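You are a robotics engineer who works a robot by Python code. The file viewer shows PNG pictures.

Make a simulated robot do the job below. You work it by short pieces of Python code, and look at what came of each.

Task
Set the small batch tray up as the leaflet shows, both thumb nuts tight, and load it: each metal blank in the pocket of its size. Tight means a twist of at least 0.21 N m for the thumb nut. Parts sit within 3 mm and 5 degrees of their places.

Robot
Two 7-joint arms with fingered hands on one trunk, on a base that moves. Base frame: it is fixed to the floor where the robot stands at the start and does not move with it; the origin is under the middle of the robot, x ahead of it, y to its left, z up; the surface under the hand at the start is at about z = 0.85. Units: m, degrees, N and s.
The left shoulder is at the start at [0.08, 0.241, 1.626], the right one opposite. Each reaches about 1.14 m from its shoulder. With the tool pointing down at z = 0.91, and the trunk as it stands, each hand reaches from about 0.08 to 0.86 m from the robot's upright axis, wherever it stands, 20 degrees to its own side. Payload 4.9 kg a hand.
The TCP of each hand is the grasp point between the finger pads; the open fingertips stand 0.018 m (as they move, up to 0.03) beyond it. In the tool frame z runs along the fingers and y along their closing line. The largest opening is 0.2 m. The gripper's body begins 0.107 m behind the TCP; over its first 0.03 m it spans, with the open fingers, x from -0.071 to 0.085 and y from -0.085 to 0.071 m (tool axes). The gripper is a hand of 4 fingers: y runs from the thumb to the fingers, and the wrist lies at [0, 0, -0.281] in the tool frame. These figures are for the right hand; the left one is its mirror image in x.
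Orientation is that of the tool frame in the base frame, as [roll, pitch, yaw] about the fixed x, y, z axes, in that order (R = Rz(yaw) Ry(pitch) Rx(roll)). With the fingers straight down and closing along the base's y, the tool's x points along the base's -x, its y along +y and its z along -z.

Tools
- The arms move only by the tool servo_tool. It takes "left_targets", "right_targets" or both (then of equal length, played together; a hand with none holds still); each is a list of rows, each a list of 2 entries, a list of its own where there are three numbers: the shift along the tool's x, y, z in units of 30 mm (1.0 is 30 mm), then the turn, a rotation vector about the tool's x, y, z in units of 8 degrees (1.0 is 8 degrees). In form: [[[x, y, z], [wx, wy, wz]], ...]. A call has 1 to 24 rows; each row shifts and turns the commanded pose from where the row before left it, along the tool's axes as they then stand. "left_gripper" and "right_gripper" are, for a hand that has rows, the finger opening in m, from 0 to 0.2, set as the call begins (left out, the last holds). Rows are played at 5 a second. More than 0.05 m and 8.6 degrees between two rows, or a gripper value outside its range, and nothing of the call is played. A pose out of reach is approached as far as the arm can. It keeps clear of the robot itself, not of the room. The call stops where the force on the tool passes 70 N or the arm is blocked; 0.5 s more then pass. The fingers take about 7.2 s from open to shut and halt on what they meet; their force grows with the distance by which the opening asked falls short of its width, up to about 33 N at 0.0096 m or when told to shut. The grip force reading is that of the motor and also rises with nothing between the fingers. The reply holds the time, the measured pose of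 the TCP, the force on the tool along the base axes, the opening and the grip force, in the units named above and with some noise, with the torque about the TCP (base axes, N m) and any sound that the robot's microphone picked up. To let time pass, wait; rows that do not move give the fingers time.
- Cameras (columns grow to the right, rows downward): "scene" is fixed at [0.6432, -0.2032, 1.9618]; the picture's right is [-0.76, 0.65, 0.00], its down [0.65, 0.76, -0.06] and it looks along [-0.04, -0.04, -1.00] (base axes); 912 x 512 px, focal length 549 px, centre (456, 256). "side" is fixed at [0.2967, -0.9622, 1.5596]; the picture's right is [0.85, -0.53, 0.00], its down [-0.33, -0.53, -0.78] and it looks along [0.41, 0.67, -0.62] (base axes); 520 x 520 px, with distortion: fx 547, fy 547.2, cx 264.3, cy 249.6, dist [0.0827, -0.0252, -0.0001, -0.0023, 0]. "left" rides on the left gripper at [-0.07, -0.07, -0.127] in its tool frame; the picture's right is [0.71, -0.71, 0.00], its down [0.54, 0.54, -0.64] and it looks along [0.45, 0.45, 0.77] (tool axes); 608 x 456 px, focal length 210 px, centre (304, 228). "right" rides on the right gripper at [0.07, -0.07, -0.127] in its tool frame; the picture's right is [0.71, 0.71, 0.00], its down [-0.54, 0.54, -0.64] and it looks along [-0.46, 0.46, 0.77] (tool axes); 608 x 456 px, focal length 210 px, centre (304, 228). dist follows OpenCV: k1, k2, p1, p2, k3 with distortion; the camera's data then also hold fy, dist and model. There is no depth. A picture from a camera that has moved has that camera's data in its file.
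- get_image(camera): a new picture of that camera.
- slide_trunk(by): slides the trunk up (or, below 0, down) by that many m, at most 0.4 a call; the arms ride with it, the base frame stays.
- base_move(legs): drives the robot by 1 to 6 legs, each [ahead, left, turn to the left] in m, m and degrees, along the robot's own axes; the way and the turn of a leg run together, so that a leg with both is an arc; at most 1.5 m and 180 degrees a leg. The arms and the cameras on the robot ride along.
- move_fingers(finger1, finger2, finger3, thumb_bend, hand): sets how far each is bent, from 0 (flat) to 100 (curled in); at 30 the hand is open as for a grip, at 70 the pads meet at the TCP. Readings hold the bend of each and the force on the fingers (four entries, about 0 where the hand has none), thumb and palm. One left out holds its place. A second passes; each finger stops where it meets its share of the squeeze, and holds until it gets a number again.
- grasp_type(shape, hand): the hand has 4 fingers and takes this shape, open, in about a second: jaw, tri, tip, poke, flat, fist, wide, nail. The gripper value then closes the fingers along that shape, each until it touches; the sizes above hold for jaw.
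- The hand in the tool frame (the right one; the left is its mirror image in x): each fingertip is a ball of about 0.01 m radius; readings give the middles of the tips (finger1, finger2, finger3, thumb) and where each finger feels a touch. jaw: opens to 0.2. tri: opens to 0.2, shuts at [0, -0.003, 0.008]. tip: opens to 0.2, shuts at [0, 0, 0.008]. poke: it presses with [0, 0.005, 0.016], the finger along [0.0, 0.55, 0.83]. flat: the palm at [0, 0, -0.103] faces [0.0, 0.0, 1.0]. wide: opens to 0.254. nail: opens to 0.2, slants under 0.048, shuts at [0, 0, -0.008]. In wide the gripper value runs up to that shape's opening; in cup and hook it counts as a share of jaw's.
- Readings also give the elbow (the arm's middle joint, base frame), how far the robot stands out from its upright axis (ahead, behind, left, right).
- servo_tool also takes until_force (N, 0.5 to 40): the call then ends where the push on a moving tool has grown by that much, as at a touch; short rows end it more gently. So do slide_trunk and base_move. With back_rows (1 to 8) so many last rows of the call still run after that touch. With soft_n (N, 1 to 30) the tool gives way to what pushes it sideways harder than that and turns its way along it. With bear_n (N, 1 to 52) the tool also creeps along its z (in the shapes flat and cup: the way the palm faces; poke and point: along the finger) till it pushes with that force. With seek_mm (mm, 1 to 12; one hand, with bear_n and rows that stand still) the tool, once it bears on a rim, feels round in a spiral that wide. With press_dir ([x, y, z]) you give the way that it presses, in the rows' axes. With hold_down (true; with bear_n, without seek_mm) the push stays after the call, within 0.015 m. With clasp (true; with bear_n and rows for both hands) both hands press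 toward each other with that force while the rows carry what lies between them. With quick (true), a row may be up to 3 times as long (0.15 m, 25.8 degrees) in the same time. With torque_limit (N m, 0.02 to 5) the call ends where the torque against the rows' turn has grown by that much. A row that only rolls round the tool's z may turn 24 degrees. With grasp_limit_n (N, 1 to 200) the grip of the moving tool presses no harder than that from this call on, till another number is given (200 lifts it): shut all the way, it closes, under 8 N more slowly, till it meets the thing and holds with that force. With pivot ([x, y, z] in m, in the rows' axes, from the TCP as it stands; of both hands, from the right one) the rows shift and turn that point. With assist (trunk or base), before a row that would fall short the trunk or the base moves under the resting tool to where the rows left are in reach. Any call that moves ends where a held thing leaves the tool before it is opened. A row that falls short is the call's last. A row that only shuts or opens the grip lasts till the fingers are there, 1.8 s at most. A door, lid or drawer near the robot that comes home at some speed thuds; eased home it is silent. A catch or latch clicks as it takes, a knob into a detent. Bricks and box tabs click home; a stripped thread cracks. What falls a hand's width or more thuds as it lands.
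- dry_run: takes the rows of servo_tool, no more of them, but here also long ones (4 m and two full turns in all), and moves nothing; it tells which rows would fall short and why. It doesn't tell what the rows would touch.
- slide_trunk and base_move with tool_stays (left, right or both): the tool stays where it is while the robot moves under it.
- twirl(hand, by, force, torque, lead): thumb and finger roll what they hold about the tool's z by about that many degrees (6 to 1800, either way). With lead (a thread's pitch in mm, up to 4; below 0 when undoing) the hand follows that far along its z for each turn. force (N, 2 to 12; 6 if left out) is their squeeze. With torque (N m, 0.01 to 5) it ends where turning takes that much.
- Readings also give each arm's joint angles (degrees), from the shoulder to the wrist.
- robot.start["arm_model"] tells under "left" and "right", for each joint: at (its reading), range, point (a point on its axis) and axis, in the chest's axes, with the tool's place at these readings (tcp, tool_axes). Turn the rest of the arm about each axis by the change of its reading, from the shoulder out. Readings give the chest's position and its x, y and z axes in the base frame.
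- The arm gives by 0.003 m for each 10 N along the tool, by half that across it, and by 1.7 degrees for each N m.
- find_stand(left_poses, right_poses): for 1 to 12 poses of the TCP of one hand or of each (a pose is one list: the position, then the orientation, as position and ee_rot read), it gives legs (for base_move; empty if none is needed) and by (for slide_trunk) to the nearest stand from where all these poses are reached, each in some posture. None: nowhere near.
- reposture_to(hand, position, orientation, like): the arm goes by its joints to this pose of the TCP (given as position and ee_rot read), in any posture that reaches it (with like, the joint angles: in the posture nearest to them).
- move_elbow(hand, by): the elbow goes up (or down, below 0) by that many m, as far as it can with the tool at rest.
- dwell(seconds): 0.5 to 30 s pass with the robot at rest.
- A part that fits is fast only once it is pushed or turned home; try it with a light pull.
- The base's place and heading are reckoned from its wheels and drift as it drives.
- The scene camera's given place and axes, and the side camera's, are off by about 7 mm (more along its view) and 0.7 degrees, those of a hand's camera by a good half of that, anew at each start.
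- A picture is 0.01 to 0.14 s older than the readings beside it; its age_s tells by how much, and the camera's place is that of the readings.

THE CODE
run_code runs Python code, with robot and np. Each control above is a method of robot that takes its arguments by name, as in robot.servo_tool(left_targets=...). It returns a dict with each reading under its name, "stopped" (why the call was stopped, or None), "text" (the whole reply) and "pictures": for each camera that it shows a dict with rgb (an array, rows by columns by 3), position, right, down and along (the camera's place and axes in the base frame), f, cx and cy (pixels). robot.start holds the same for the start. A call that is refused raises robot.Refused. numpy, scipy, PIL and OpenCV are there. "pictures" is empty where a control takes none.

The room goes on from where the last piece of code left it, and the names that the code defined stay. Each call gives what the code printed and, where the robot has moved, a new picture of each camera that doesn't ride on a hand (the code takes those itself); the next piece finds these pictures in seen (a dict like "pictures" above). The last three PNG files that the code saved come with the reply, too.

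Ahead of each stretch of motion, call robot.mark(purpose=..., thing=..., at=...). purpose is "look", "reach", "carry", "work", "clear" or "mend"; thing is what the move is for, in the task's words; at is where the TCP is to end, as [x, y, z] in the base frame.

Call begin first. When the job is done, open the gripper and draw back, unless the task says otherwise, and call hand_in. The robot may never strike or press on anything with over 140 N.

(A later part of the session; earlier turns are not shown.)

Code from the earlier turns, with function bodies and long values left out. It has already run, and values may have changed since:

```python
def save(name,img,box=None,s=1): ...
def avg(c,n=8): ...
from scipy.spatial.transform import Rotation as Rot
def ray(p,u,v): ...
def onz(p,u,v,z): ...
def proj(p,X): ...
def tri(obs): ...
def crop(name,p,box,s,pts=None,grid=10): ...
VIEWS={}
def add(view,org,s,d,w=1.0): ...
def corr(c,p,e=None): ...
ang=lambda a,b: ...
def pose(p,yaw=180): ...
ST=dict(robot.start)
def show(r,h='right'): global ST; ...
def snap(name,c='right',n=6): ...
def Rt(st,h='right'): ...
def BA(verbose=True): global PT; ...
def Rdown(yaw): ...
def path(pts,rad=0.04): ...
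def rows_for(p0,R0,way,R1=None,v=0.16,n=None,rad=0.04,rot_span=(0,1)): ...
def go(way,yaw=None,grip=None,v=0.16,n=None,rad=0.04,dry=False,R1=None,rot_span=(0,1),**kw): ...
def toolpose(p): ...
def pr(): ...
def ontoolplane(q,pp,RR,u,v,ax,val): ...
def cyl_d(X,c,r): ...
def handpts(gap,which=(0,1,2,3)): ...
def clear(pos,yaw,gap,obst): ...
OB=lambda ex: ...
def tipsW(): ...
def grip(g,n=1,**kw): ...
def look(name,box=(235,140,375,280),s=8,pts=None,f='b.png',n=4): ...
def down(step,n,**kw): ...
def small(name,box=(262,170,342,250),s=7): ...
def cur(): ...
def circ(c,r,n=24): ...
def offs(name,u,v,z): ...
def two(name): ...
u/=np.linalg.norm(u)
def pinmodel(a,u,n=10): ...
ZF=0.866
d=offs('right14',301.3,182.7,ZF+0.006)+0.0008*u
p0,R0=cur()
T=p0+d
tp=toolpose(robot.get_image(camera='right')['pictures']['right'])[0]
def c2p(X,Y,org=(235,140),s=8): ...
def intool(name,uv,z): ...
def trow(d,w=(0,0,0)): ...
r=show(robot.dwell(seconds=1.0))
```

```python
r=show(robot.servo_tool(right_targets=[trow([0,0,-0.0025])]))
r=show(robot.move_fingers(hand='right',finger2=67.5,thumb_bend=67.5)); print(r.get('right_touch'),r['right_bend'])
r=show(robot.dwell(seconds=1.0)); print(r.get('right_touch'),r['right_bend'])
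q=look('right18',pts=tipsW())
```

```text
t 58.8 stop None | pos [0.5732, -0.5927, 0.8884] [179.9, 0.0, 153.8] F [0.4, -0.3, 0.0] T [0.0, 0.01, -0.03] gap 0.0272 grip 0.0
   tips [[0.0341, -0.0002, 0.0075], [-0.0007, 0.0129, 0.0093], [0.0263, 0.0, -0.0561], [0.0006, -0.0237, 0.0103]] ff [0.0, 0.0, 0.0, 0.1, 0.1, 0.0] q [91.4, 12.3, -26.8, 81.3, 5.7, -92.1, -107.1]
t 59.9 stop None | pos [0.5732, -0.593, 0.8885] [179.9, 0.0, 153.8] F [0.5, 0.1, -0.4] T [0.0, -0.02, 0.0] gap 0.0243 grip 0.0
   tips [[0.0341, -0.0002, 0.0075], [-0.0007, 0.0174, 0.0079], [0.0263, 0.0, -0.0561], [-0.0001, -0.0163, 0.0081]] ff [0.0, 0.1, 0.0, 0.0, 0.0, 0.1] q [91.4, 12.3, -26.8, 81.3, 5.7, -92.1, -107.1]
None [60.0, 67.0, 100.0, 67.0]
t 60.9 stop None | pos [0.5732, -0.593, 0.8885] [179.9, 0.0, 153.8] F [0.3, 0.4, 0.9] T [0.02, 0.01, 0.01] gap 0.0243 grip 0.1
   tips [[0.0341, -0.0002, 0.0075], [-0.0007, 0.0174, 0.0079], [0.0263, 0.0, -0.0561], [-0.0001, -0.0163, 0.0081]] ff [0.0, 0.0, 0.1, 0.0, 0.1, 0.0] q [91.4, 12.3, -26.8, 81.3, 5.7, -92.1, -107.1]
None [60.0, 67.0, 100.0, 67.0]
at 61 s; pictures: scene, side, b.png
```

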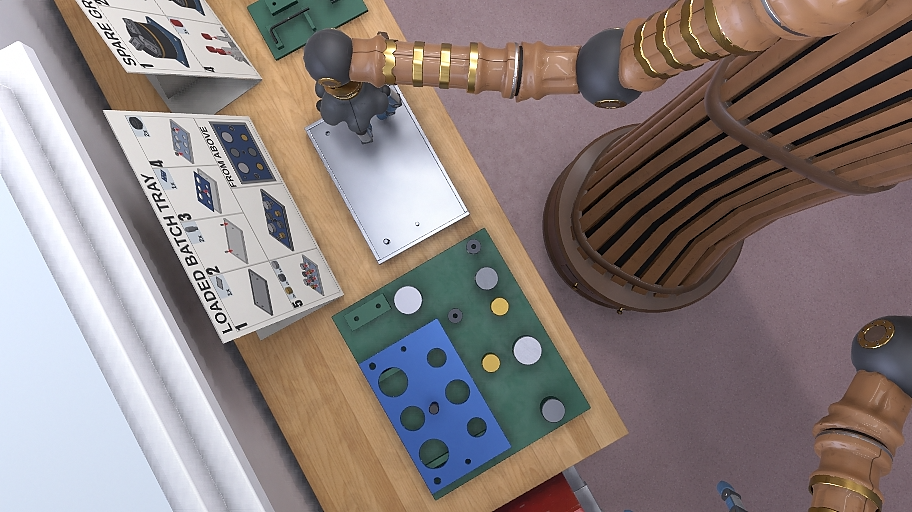

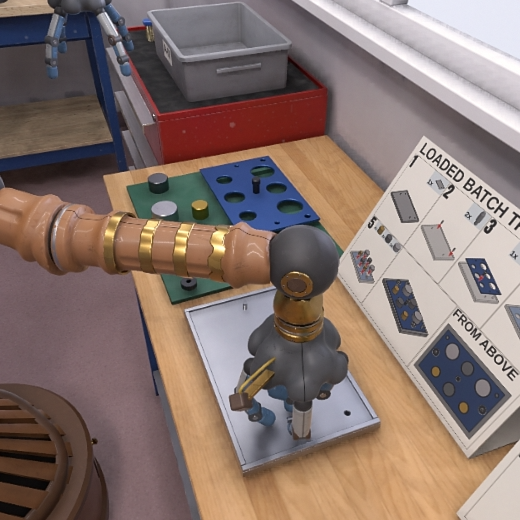

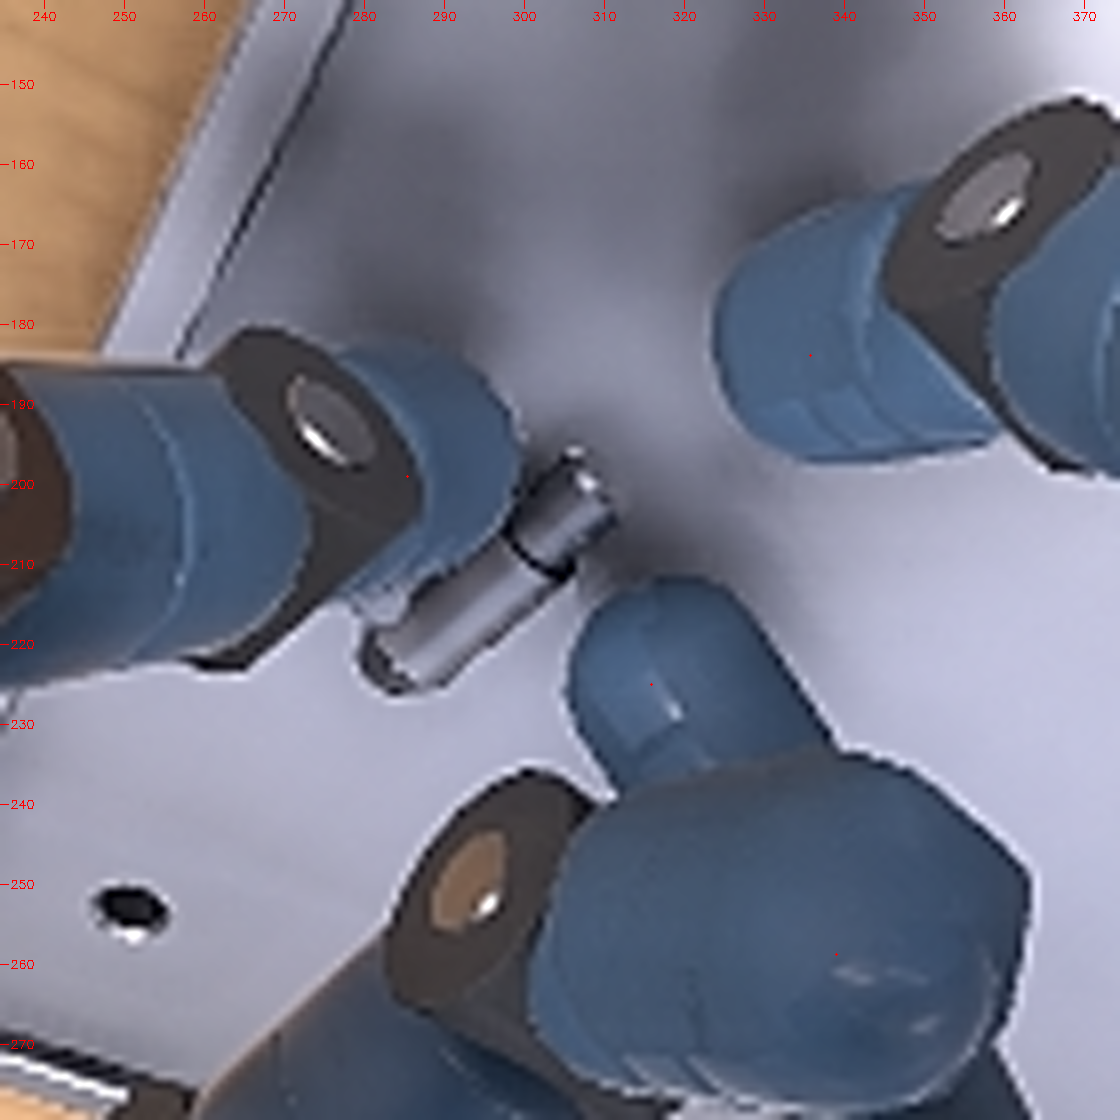

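```python
r=show(robot.servo_tool(right_targets=[trow([-0.0005,-0.0004,0.002])]))
r=show(robot.move_fingers(hand='right',finger2=69.6,thumb_bend=69.6)); print(r.get('right_touch'),r['right_bend'])
r=show(robot.dwell(seconds=0.6)); print(r.get('right_touch'),r['right_bend'],r.get('right_mean force'))
q=look('right19',pts=tipsW())
```

```text
t 61.6 stop None | pos [0.5744, -0.5932, 0.8863] [179.9, 0.0, 153.8] F [0.0, -0.1, -0.2] T [0.01, 0.03, -0.04] gap 0.0243 grip 0.1
   tips [[0.0341, -0.0002, 0.0075], [-0.0007, 0.0174, 0.0079], [0.0263, 0.0, -0.0561], [-0.0001, -0.0163, 0.0081]] ff [0.1, 0.0, 0.0, 0.0, 0.1, 0.0] q [91.3, 12.5, -26.8, 80.7, 5.8, -91.7, -107.1]
t 62.9 stop None | pos [0.5733, -0.5925, 0.8867] [179.9, 0.0, 153.8] F [0.0, 0.7, -0.2] T [0.03, 0.06, 0.0] gap 0.0225 grip 1.0
   tips [[0.0341, -0.0002, 0.0075], [-0.0005, 0.013, 0.0088], [0.0263, 0.0, -0.0561], [-0.0004, -0.013, 0.0081]] ff [0.0, 1.0, 0.0, 0.0, 0.7, 0.0] q [91.3, 12.4, -26.8, 80.8, 5.8, -91.7, -107.1]
[None, [-0.0008, 0.0061, 0.0123], None, [-0.0013, -0.0063, 0.0123]] [60.0, 68.0, 100.0, 69.0]
t 63.5 stop None | pos [0.5732, -0.5928, 0.8868] [179.9, 0.0, 153.8] F [-0.2, -1.2, 1.7] T [0.01, -0.02, 0.02] gap 0.0219 grip 2.6
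   tips [[0.0341, -0.0002, 0.0075], [-0.0005, 0.013, 0.0088], [0.0263, 0.0, -0.0561], [-0.0004, -0.0139, 0.0081]] ff [0.0, 2.3, 0.0, 0.0, 2.0, 0.0] q [91.3, 12.5, -26.8, 80.8, 5.7, -91.7, -107.1]
[None, [0.0, 0.0069, 0.0142], None, [-0.0006, -0.0051, 0.0106]] [60.0, 68.0, 100.0, 69.0] [-0.02, -0.22, 0.99]
at 63 s; pictures: scene, side, b.png
```

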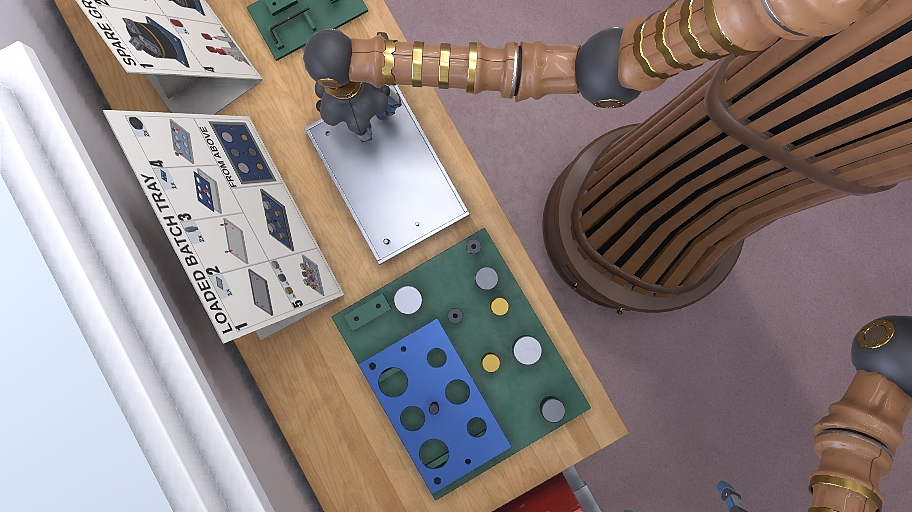

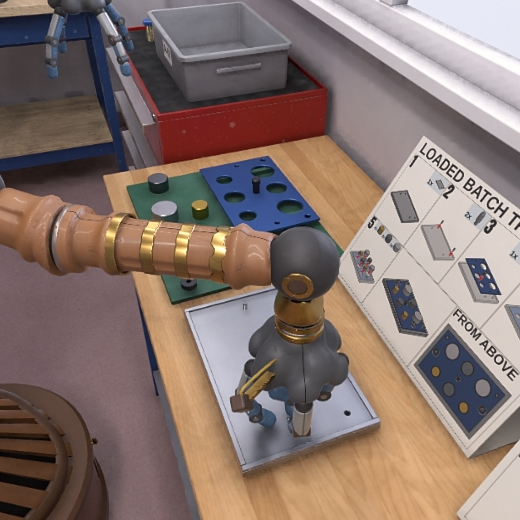

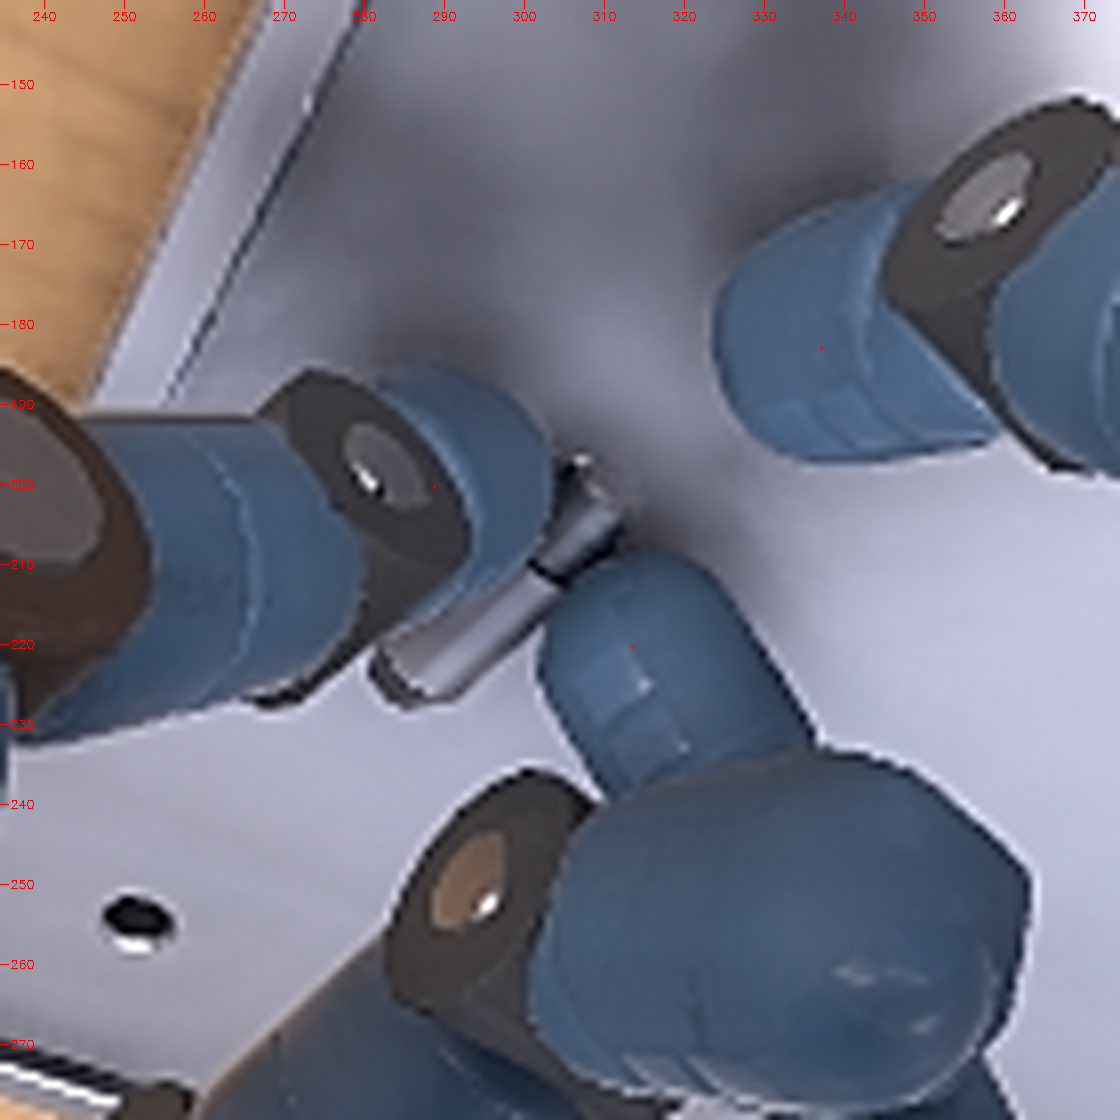

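```python
def Rtilt(yaw,th): return Rdown(yaw)@Rot.from_euler('y',th,degrees=True).as_matrix()
def longrows(seq):
    p,R=cur(); rows=[]
    for p1,R1 in seq:
        rows.append([(R.T@(np.array(p1)-p)/0.03).tolist(),(np.degrees(Rot.from_matrix(R.T@R1).as_rotvec())/8).tolist()]); p,R=np.array(p1),R1
    return rows
H2=PT['hole2']
for yaw,loc in [(70,(0.60,-0.51)),(80,(0.59,-0.51)),(90,(0.58,-0.50)),(110,(0.57,-0.50))]:
    seq=[([*loc,0.889],Rdown(yaw)),([*loc,0.91],Rtilt(yaw,47)),([*loc,0.882],Rtilt(yaw,47)),([*loc,0.92],Rtilt(yaw,0)),([H2[0],H2[1],0.92],Rtilt(yaw,-43)),([H2[0],H2[1],0.884],Rtilt(yaw,-43))]
    print(yaw,robot.dry_run(right_targets=longrows(seq))['text'])
```

```text
70 every row is in reach
right fingertips at the last pose, as now bent (base frame): [[0.658, -0.602, 0.854], [0.661, -0.631, 0.877], [0.67, -0.566, 0.907], [0.637, -0.621, 0.878]]
80 every row is in reach
right fingertips at the last pose, as now bent (base frame): [[0.654, -0.601, 0.854], [0.662, -0.629, 0.877], [0.661, -0.564, 0.907], [0.637, -0.624, 0.878]]
90 every row is in reach
right fingertips at the last pose, as now bent (base frame): [[0.651, -0.601, 0.854], [0.664, -0.627, 0.877], [0.651, -0.563, 0.907], [0.638, -0.626, 0.878]]
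110 every row is in reach
right fingertips at the last pose, as now bent (base frame): [[0.644, -0.602, 0.854], [0.665, -0.622, 0.877], [0.631, -0.566, 0.907], [0.64, -0.63, 0.878]]
at 63 s; pictures: scene, side
```

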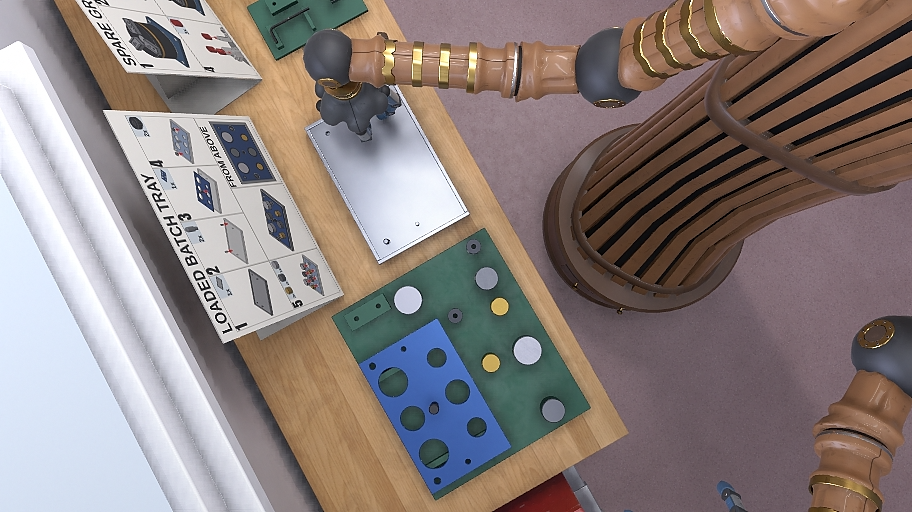

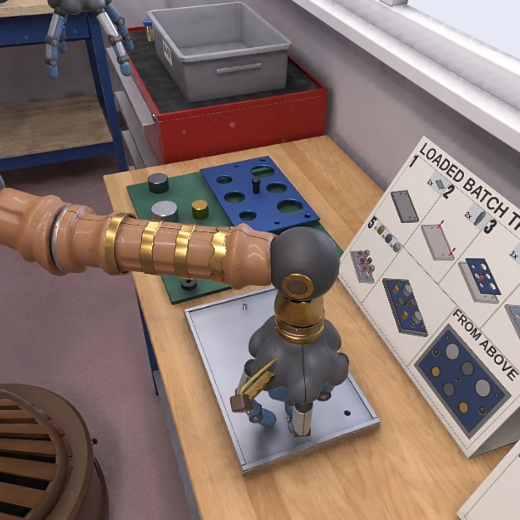

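```python
robot.mark(purpose='mend',thing='fallen locating pin',at=[0.61,-0.49,0.8865])
r=show(robot.servo_tool(right_targets=[trow([0.0015,0.001,-0.0005]),trow([0.002,0.003,-0.0008]),trow([0.0015,0.005,-0.0008]),trow([0.001,0.006,-0.0004]),trow([0.001,0.005,0])])); print(r.get('right_touch'),r['right_bend'])
q=look('right20',pts=tipsW())
```

```text
t 64.8 stop None | pos [0.5752, -0.5719, 0.8895] [-180.0, 0.1, 153.8] F [-0.1, -0.6, 0.1] T [0.03, -0.04, 0.01] gap 0.0217 grip 1.2
   tips [[0.0341, -0.0002, 0.0075], [-0.0003, 0.0136, 0.0084], [0.0263, 0.0, -0.0561], [-0.0003, -0.0108, 0.0077]] ff [0.0, 1.4, 0.0, 0.0, 1.3, 0.1] q [90.7, 10.3, -27.0, 83.8, 4.8, -92.8, -106.0]
[None, [-0.0001, 0.0058, 0.012], None, [-0.0007, -0.0053, 0.0118]] [60.0, 68.0, 100.0, 69.0]
at 65 s; pictures: scene, side, b.png
```

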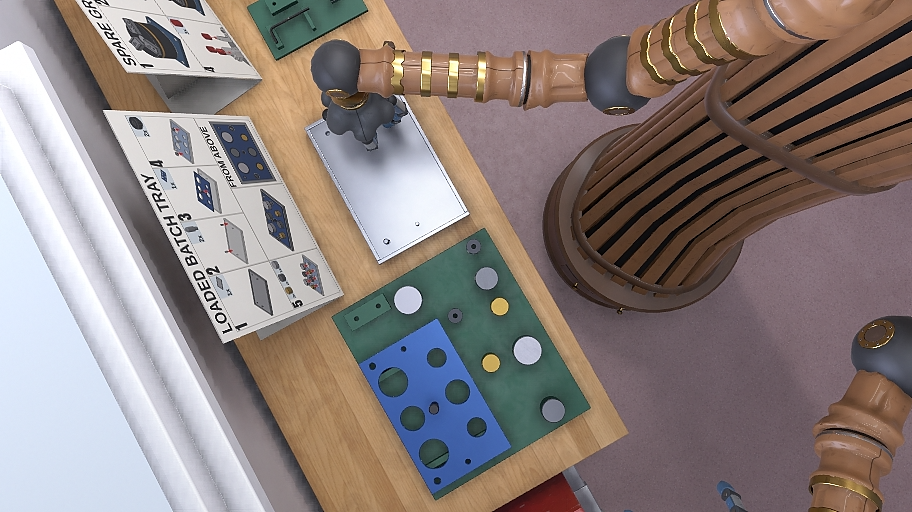

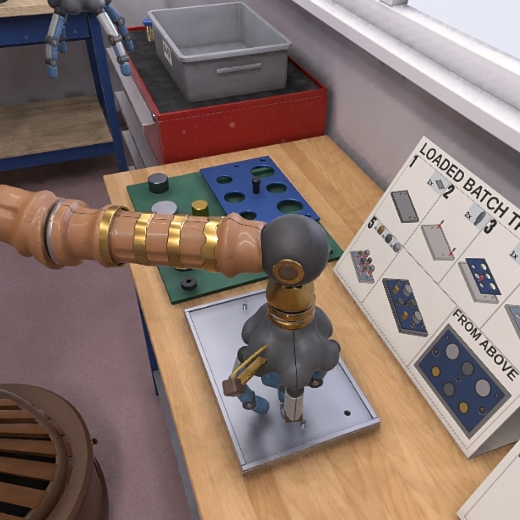

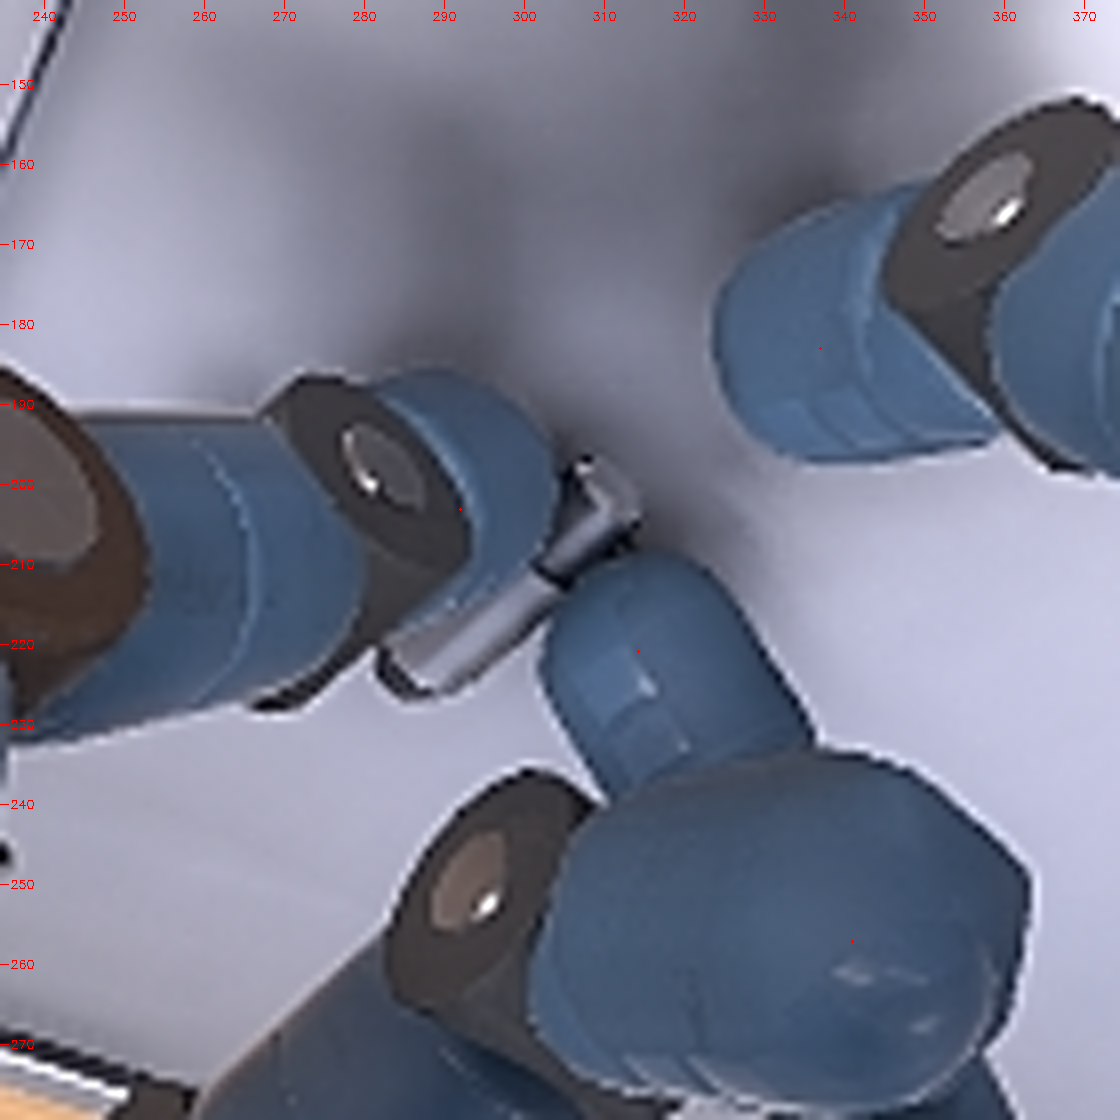

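```python
go([[0.605,-0.50,0.8892],[0.61,-0.49,0.8868]],yaw=90,rot_span=(0,0.95),n=15); pr(); print(ST.get('right_touch'))
q=look('right21',pts=tipsW())
```

```text
t 68.1 stop None | pos [0.6103, -0.489, 0.886] [179.9, 0.0, 89.9] F [-0.2, -0.1, 0.9] T [0.04, -0.01, 0.01] gap 0.0221 grip 1.9
   tips [[0.0341, -0.0002, 0.0075], [-0.0003, 0.0136, 0.0084], [0.0263, 0.0, -0.0561], [-0.0003, -0.0108, 0.0077]] ff [0.0, 1.8, 0.0, 0.0, 1.7, 0.0] q [79.2, 5.9, -22.7, 88.1, 2.4, -93.3, -34.9]
tool [ 0.6108 -0.4894  0.8861] [179.91  -0.03  89.93]
[None, [-0.0007, 0.0053, 0.0126], None, [-0.0003, -0.0054, 0.0111]]
at 68 s; pictures: scene, side, b.png
```

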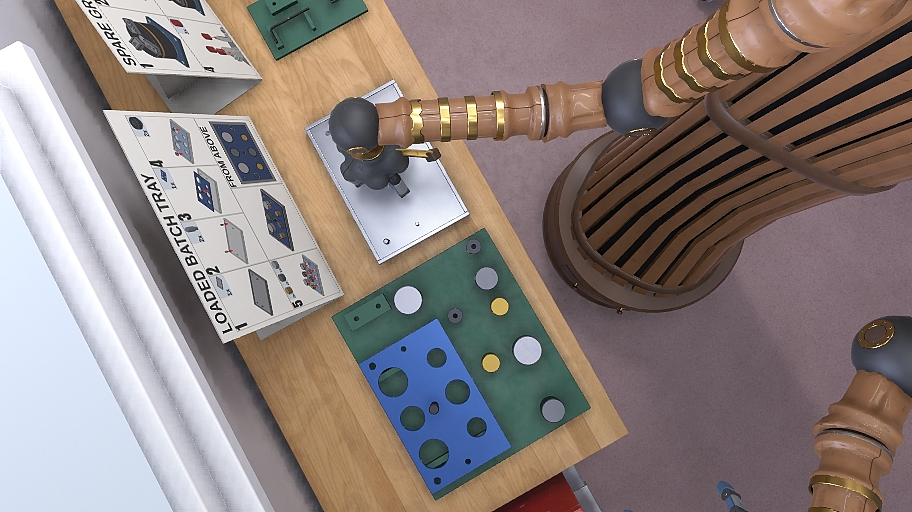

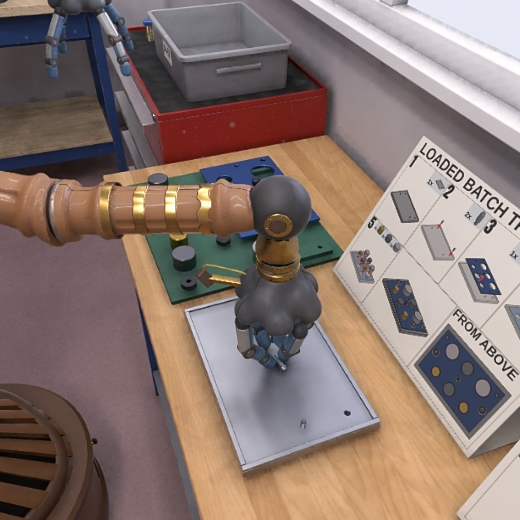

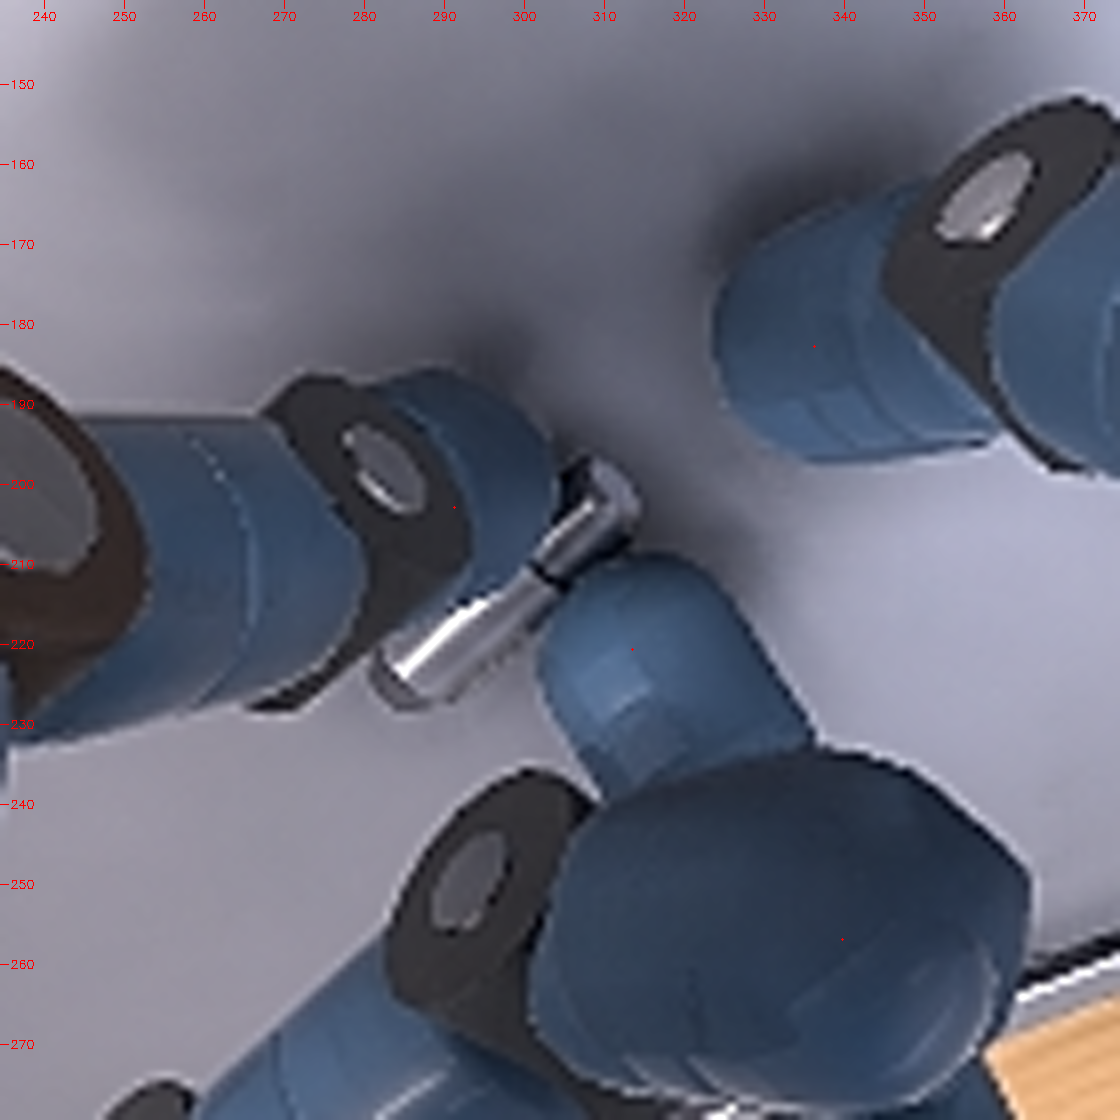

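```python
r=show(robot.move_fingers(hand='right',finger2=65,thumb_bend=65)); print(r['right_bend'])
q=look('right22',pts=tipsW())
crop('a.png',q,(150,130,450,400),4)
t,R=toolpose(VIEWS['right22'][1])
print('f3 distal',ontoolplane(q,t,R,*c2p(468,882),1,-0.011))
```

```text
t 69.4 stop None | pos [0.6102, -0.4888, 0.8857] [179.9, 0.0, 89.9] F [-0.5, -1.1, 0.8] T [-0.01, 0.01, 0.02] gap 0.0252 grip 0.0
   tips [[0.0341, -0.0002, 0.0075], [0.0003, 0.0189, 0.0075], [0.0263, 0.0, -0.0561], [0.0001, -0.0197, 0.0082]] ff [0.1, 0.0, 0.0, 0.0, 0.1, 0.1] q [79.2, 5.9, -22.7, 88.1, 2.5, -93.3, -35.0]
[60.0, 66.0, 100.0, 66.0]
f3 distal [ 0.0046 -0.011  -0.0435]
at 69 s; pictures: scene, side, b.png, a.png
```

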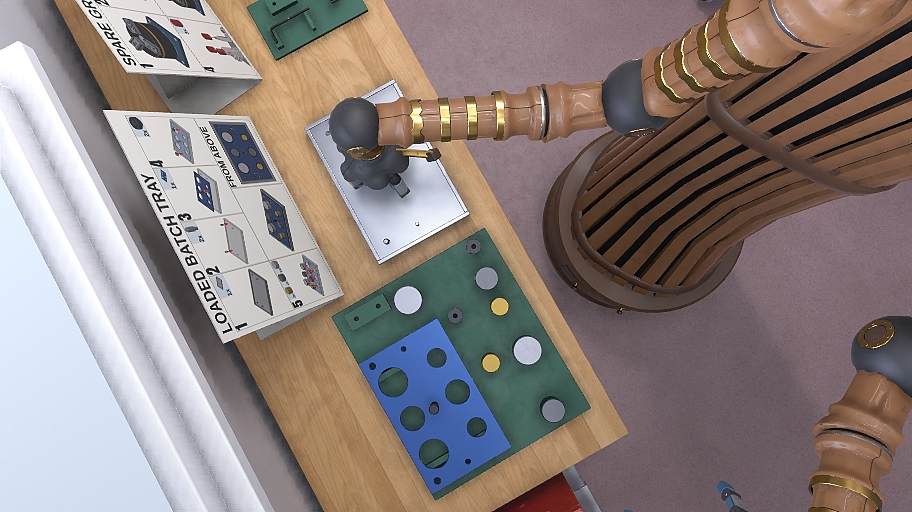

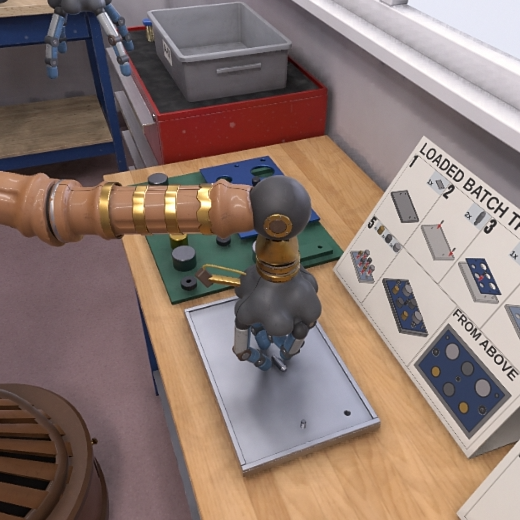

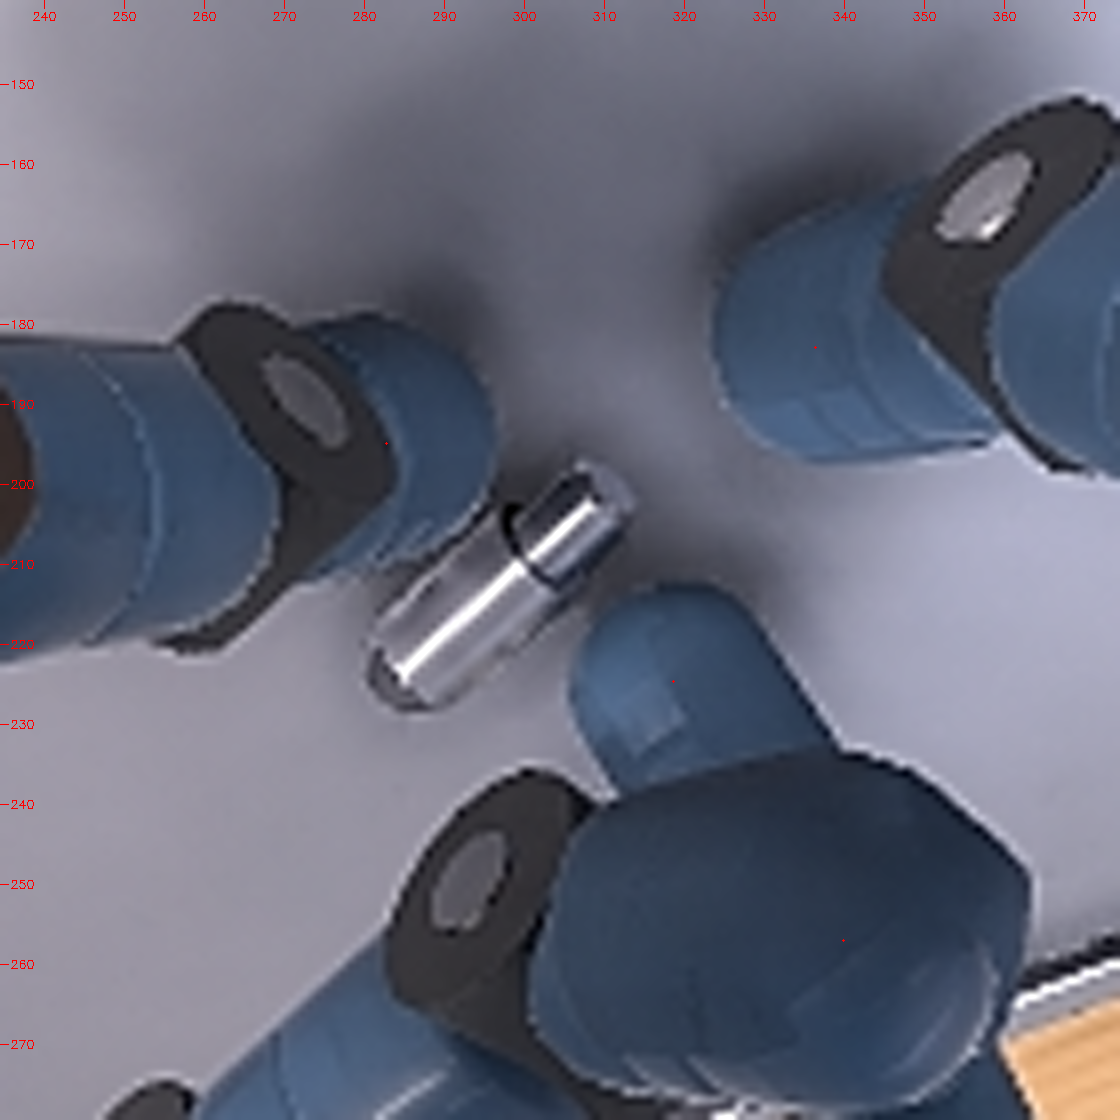

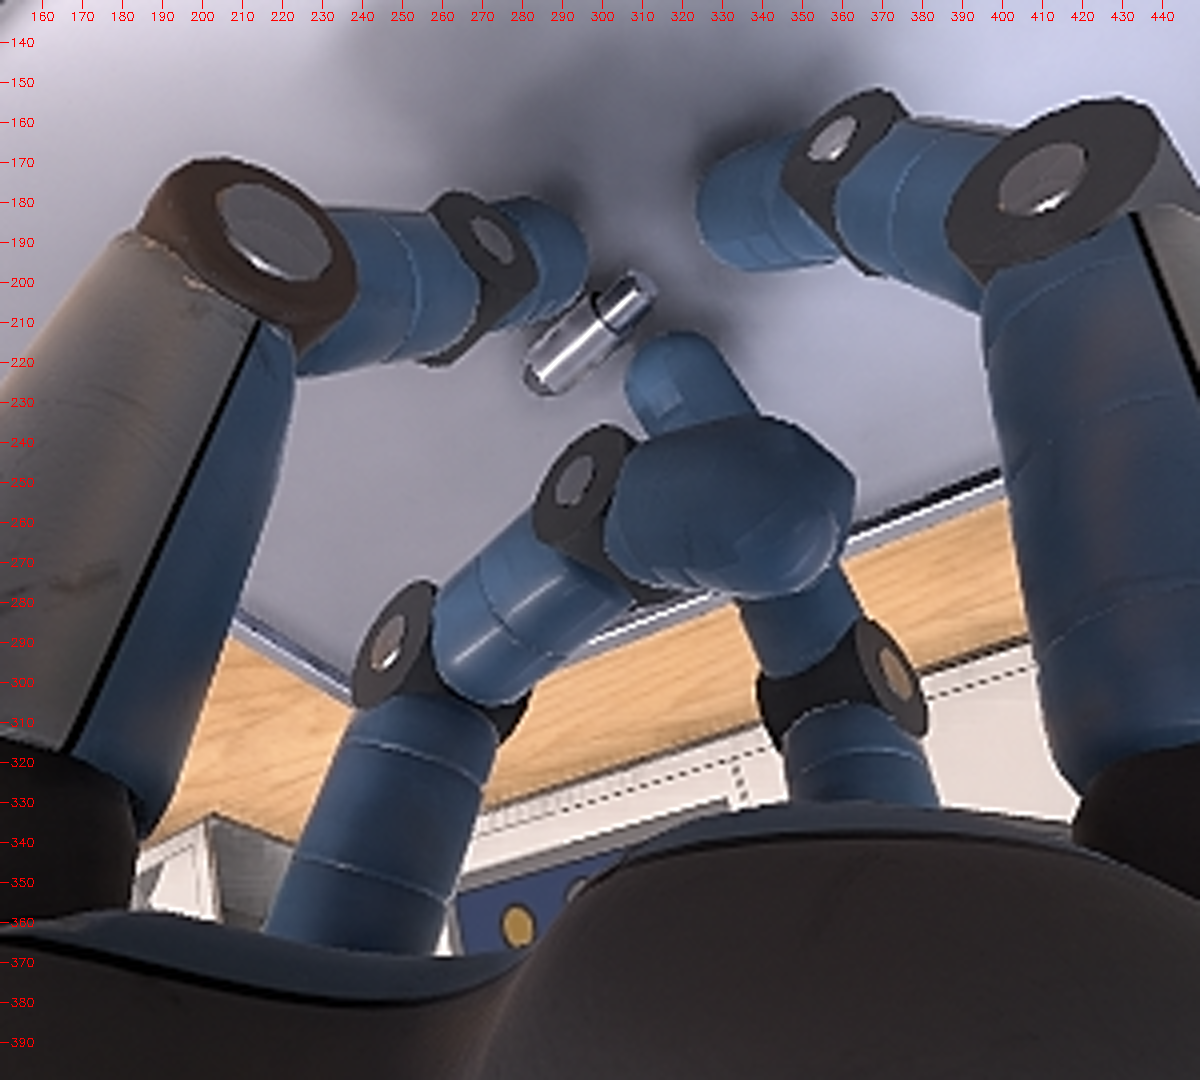

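```python
print('f3 mid',ontoolplane(q,t,R,246.5,290,1,-0.012))
p0,R0=cur()
Pe=p0+offs('right22',*c2p(607,490),ZF+0.006); Pt=p0+offs('right22',*c2p(414,668),ZF+0.006); print(Pe,Pt,np.linalg.norm(Pt-Pe))
down(-0.007,3)
r=show(robot.move_fingers(hand='right',finger1=84)); print(r['right_bend'])
PC=np.array([0,0,0.008])
def gopc(way,R1,n=None,v=0.16,rot_span=(0,1),rad=0.04,pc=PC,**kw):
    p0,R0=cur(); rows=rows_for(p0+R0@pc,R0,way,R1,v,n,rad,rot_span)
    return show(robot.servo_tool(right_targets=rows,pivot=list(map(float,pc)),**kw))
uu=(Pt-Pe)/np.linalg.norm(Pt-Pe); Gp=Pe+0.021*uu
gopc([[Gp[0],Gp[1],ZF+0.034]],Rtilt(90,50),n=18); pr(); print(ST['right_bend'])
q=two('right23')
```

```text
f3 mid [-0.0348 -0.012  -0.051 ]
[ 0.611  -0.4802  0.872 ] [ 0.6126 -0.5097  0.872 ] 0.029595118974224833
t 70.5 stop None | pos [0.6109, -0.4897, 0.9072] [179.8, 0.0, 89.9] F [-1.0, -0.4, -0.6] T [-0.02, 0.0, -0.03] gap 0.0262 grip 0.0
   tips [[0.0341, -0.0002, 0.0075], [-0.0005, 0.0217, 0.0082], [0.0263, 0.0, -0.0561], [0.0006, -0.0223, 0.0078]] ff [0.0, 0.0, 0.0, 0.1, 0.0, 0.0] q [79.0, 6.0, -22.4, 91.0, 2.5, -96.2, -35.0]
t 71.8 stop None | pos [0.6109, -0.4897, 0.907] [179.9, 0.0, 89.9] F [0.0, -0.4, 0.6] T [-0.03, -0.01, -0.01] gap 0.0173 grip 0.0
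   tips [[0.0232, 0.0001, 0.0049], [-0.0005, 0.0217, 0.0082], [0.0263, 0.0, -0.0561], [0.0006, -0.0223, 0.0078]] ff [0.1, 0.1, 0.0, 0.0, 0.0, 0.0] q [79.0, 6.0, -22.4, 90.9, 2.5, -96.2, -35.0]
[66.0, 65.0, 100.0, 65.0]
t 76.6 stop None | pos [0.6112, -0.5061, 0.9063] [179.8, -49.9, 90.3] F [-0.1, -0.7, -0.5] T [0.0, -0.02, 0.0] gap 0.0155 grip 0.0
   tips [[-0.0087, 0.0, -0.0136], [-0.0005, 0.0217, 0.0082], [0.0263, 0.0, -0.0561], [0.0004, -0.021, 0.0067]] ff [0.0, 0.0, 0.0, 0.0, 0.0, 0.1] q [78.7, 38.7, -14.0, 26.6, 40.1, -104.8, -53.6]
tool [ 0.6113 -0.5069  0.9057] [179.87 -49.94  90.24]
[81.0, 65.0, 100.0, 68.0]
at 77 s; pictures: scene, side, a.png, b.png
```

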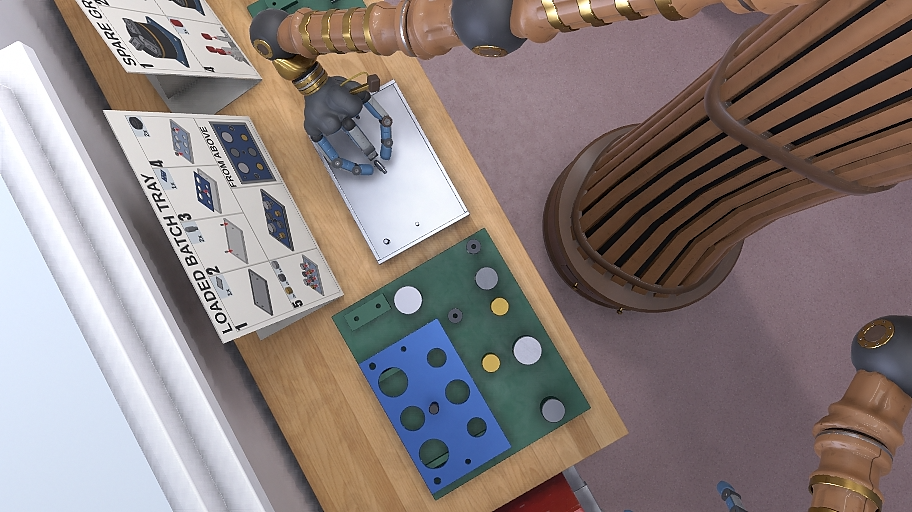

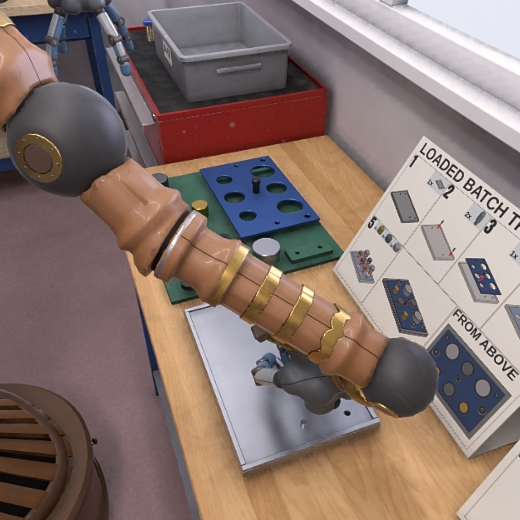

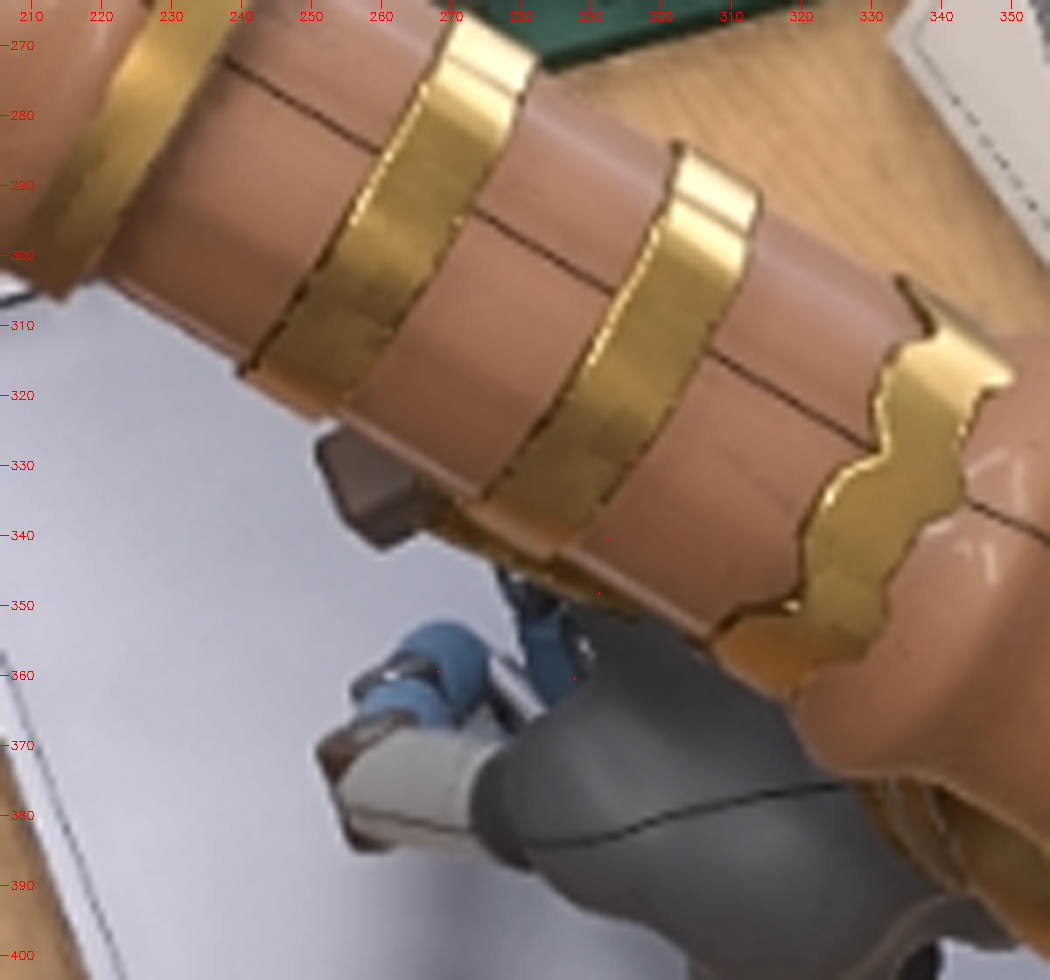

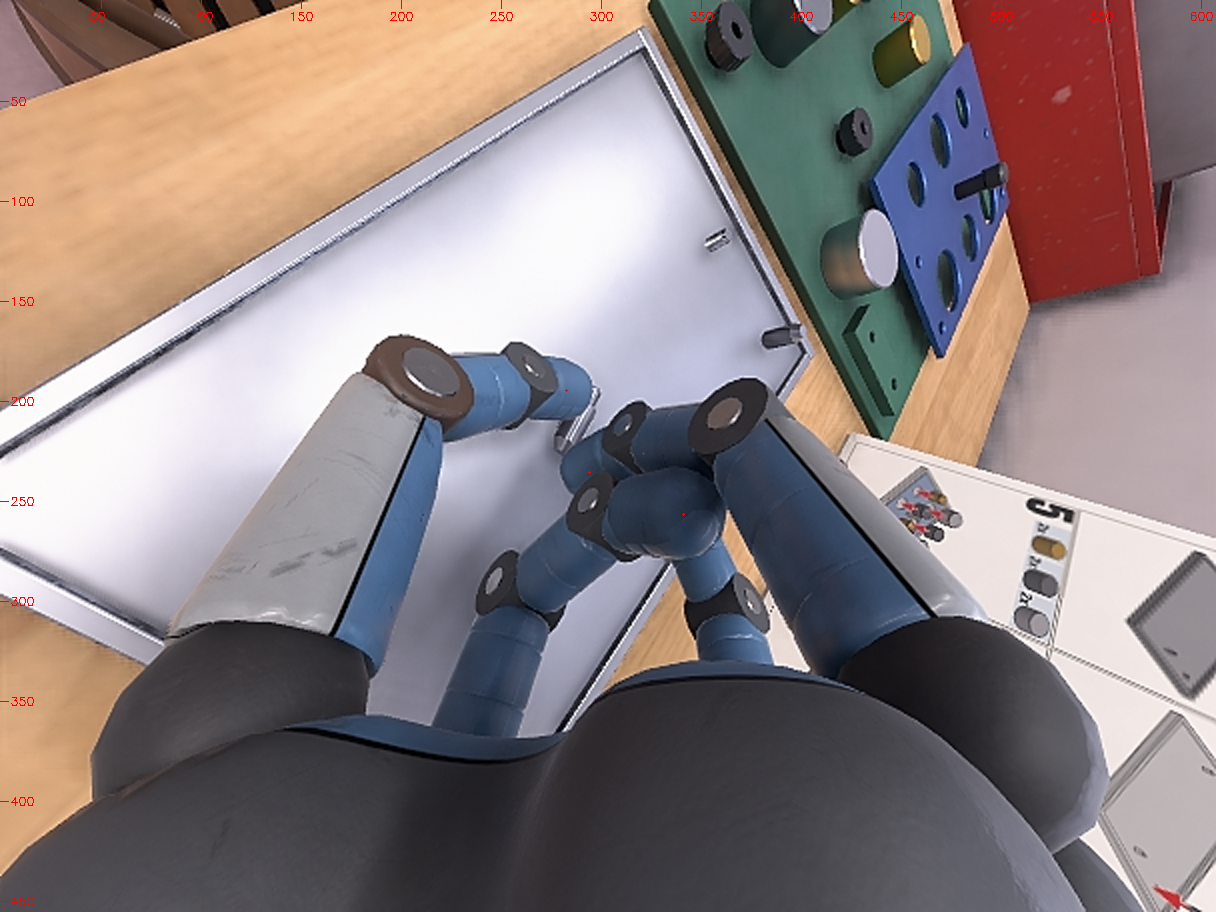

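```python
a0=Pe
crop('b.png',q,(255,170,335,250),13,pts=proj(q,pinmodel(a0,uu)))
pc=snap('scene23','scene'); S=corr('scene',pc)
crop('a.png',S,(350,135,410,190),18,pts=proj(S,np.r_[pinmodel(a0,uu,6),tipsW()]))
p0,R0=cur()
print(robot.dry_run(right_targets=longrows([(p0+[0,0,-0.026],R0)]))['text'])
crop('c.png',q,(340,0,480,190),6)
```

```text
right hand would fall short: row 1 (row 1: the arm is stretched; short by 0.015 m and 0.0 degrees; the last pose is in reach with the trunk moved by -0.15 m; with assist the robot looks for a place from which the rows are in reach)
right fingertips at the last pose, as now bent (base frame): [[0.611, -0.524, 0.881], [0.633, -0.501, 0.873], [0.611, -0.534, 0.935], [0.59, -0.502, 0.874]]
at 77 s; pictures: scene, side, b.png, a.png, c.png
```

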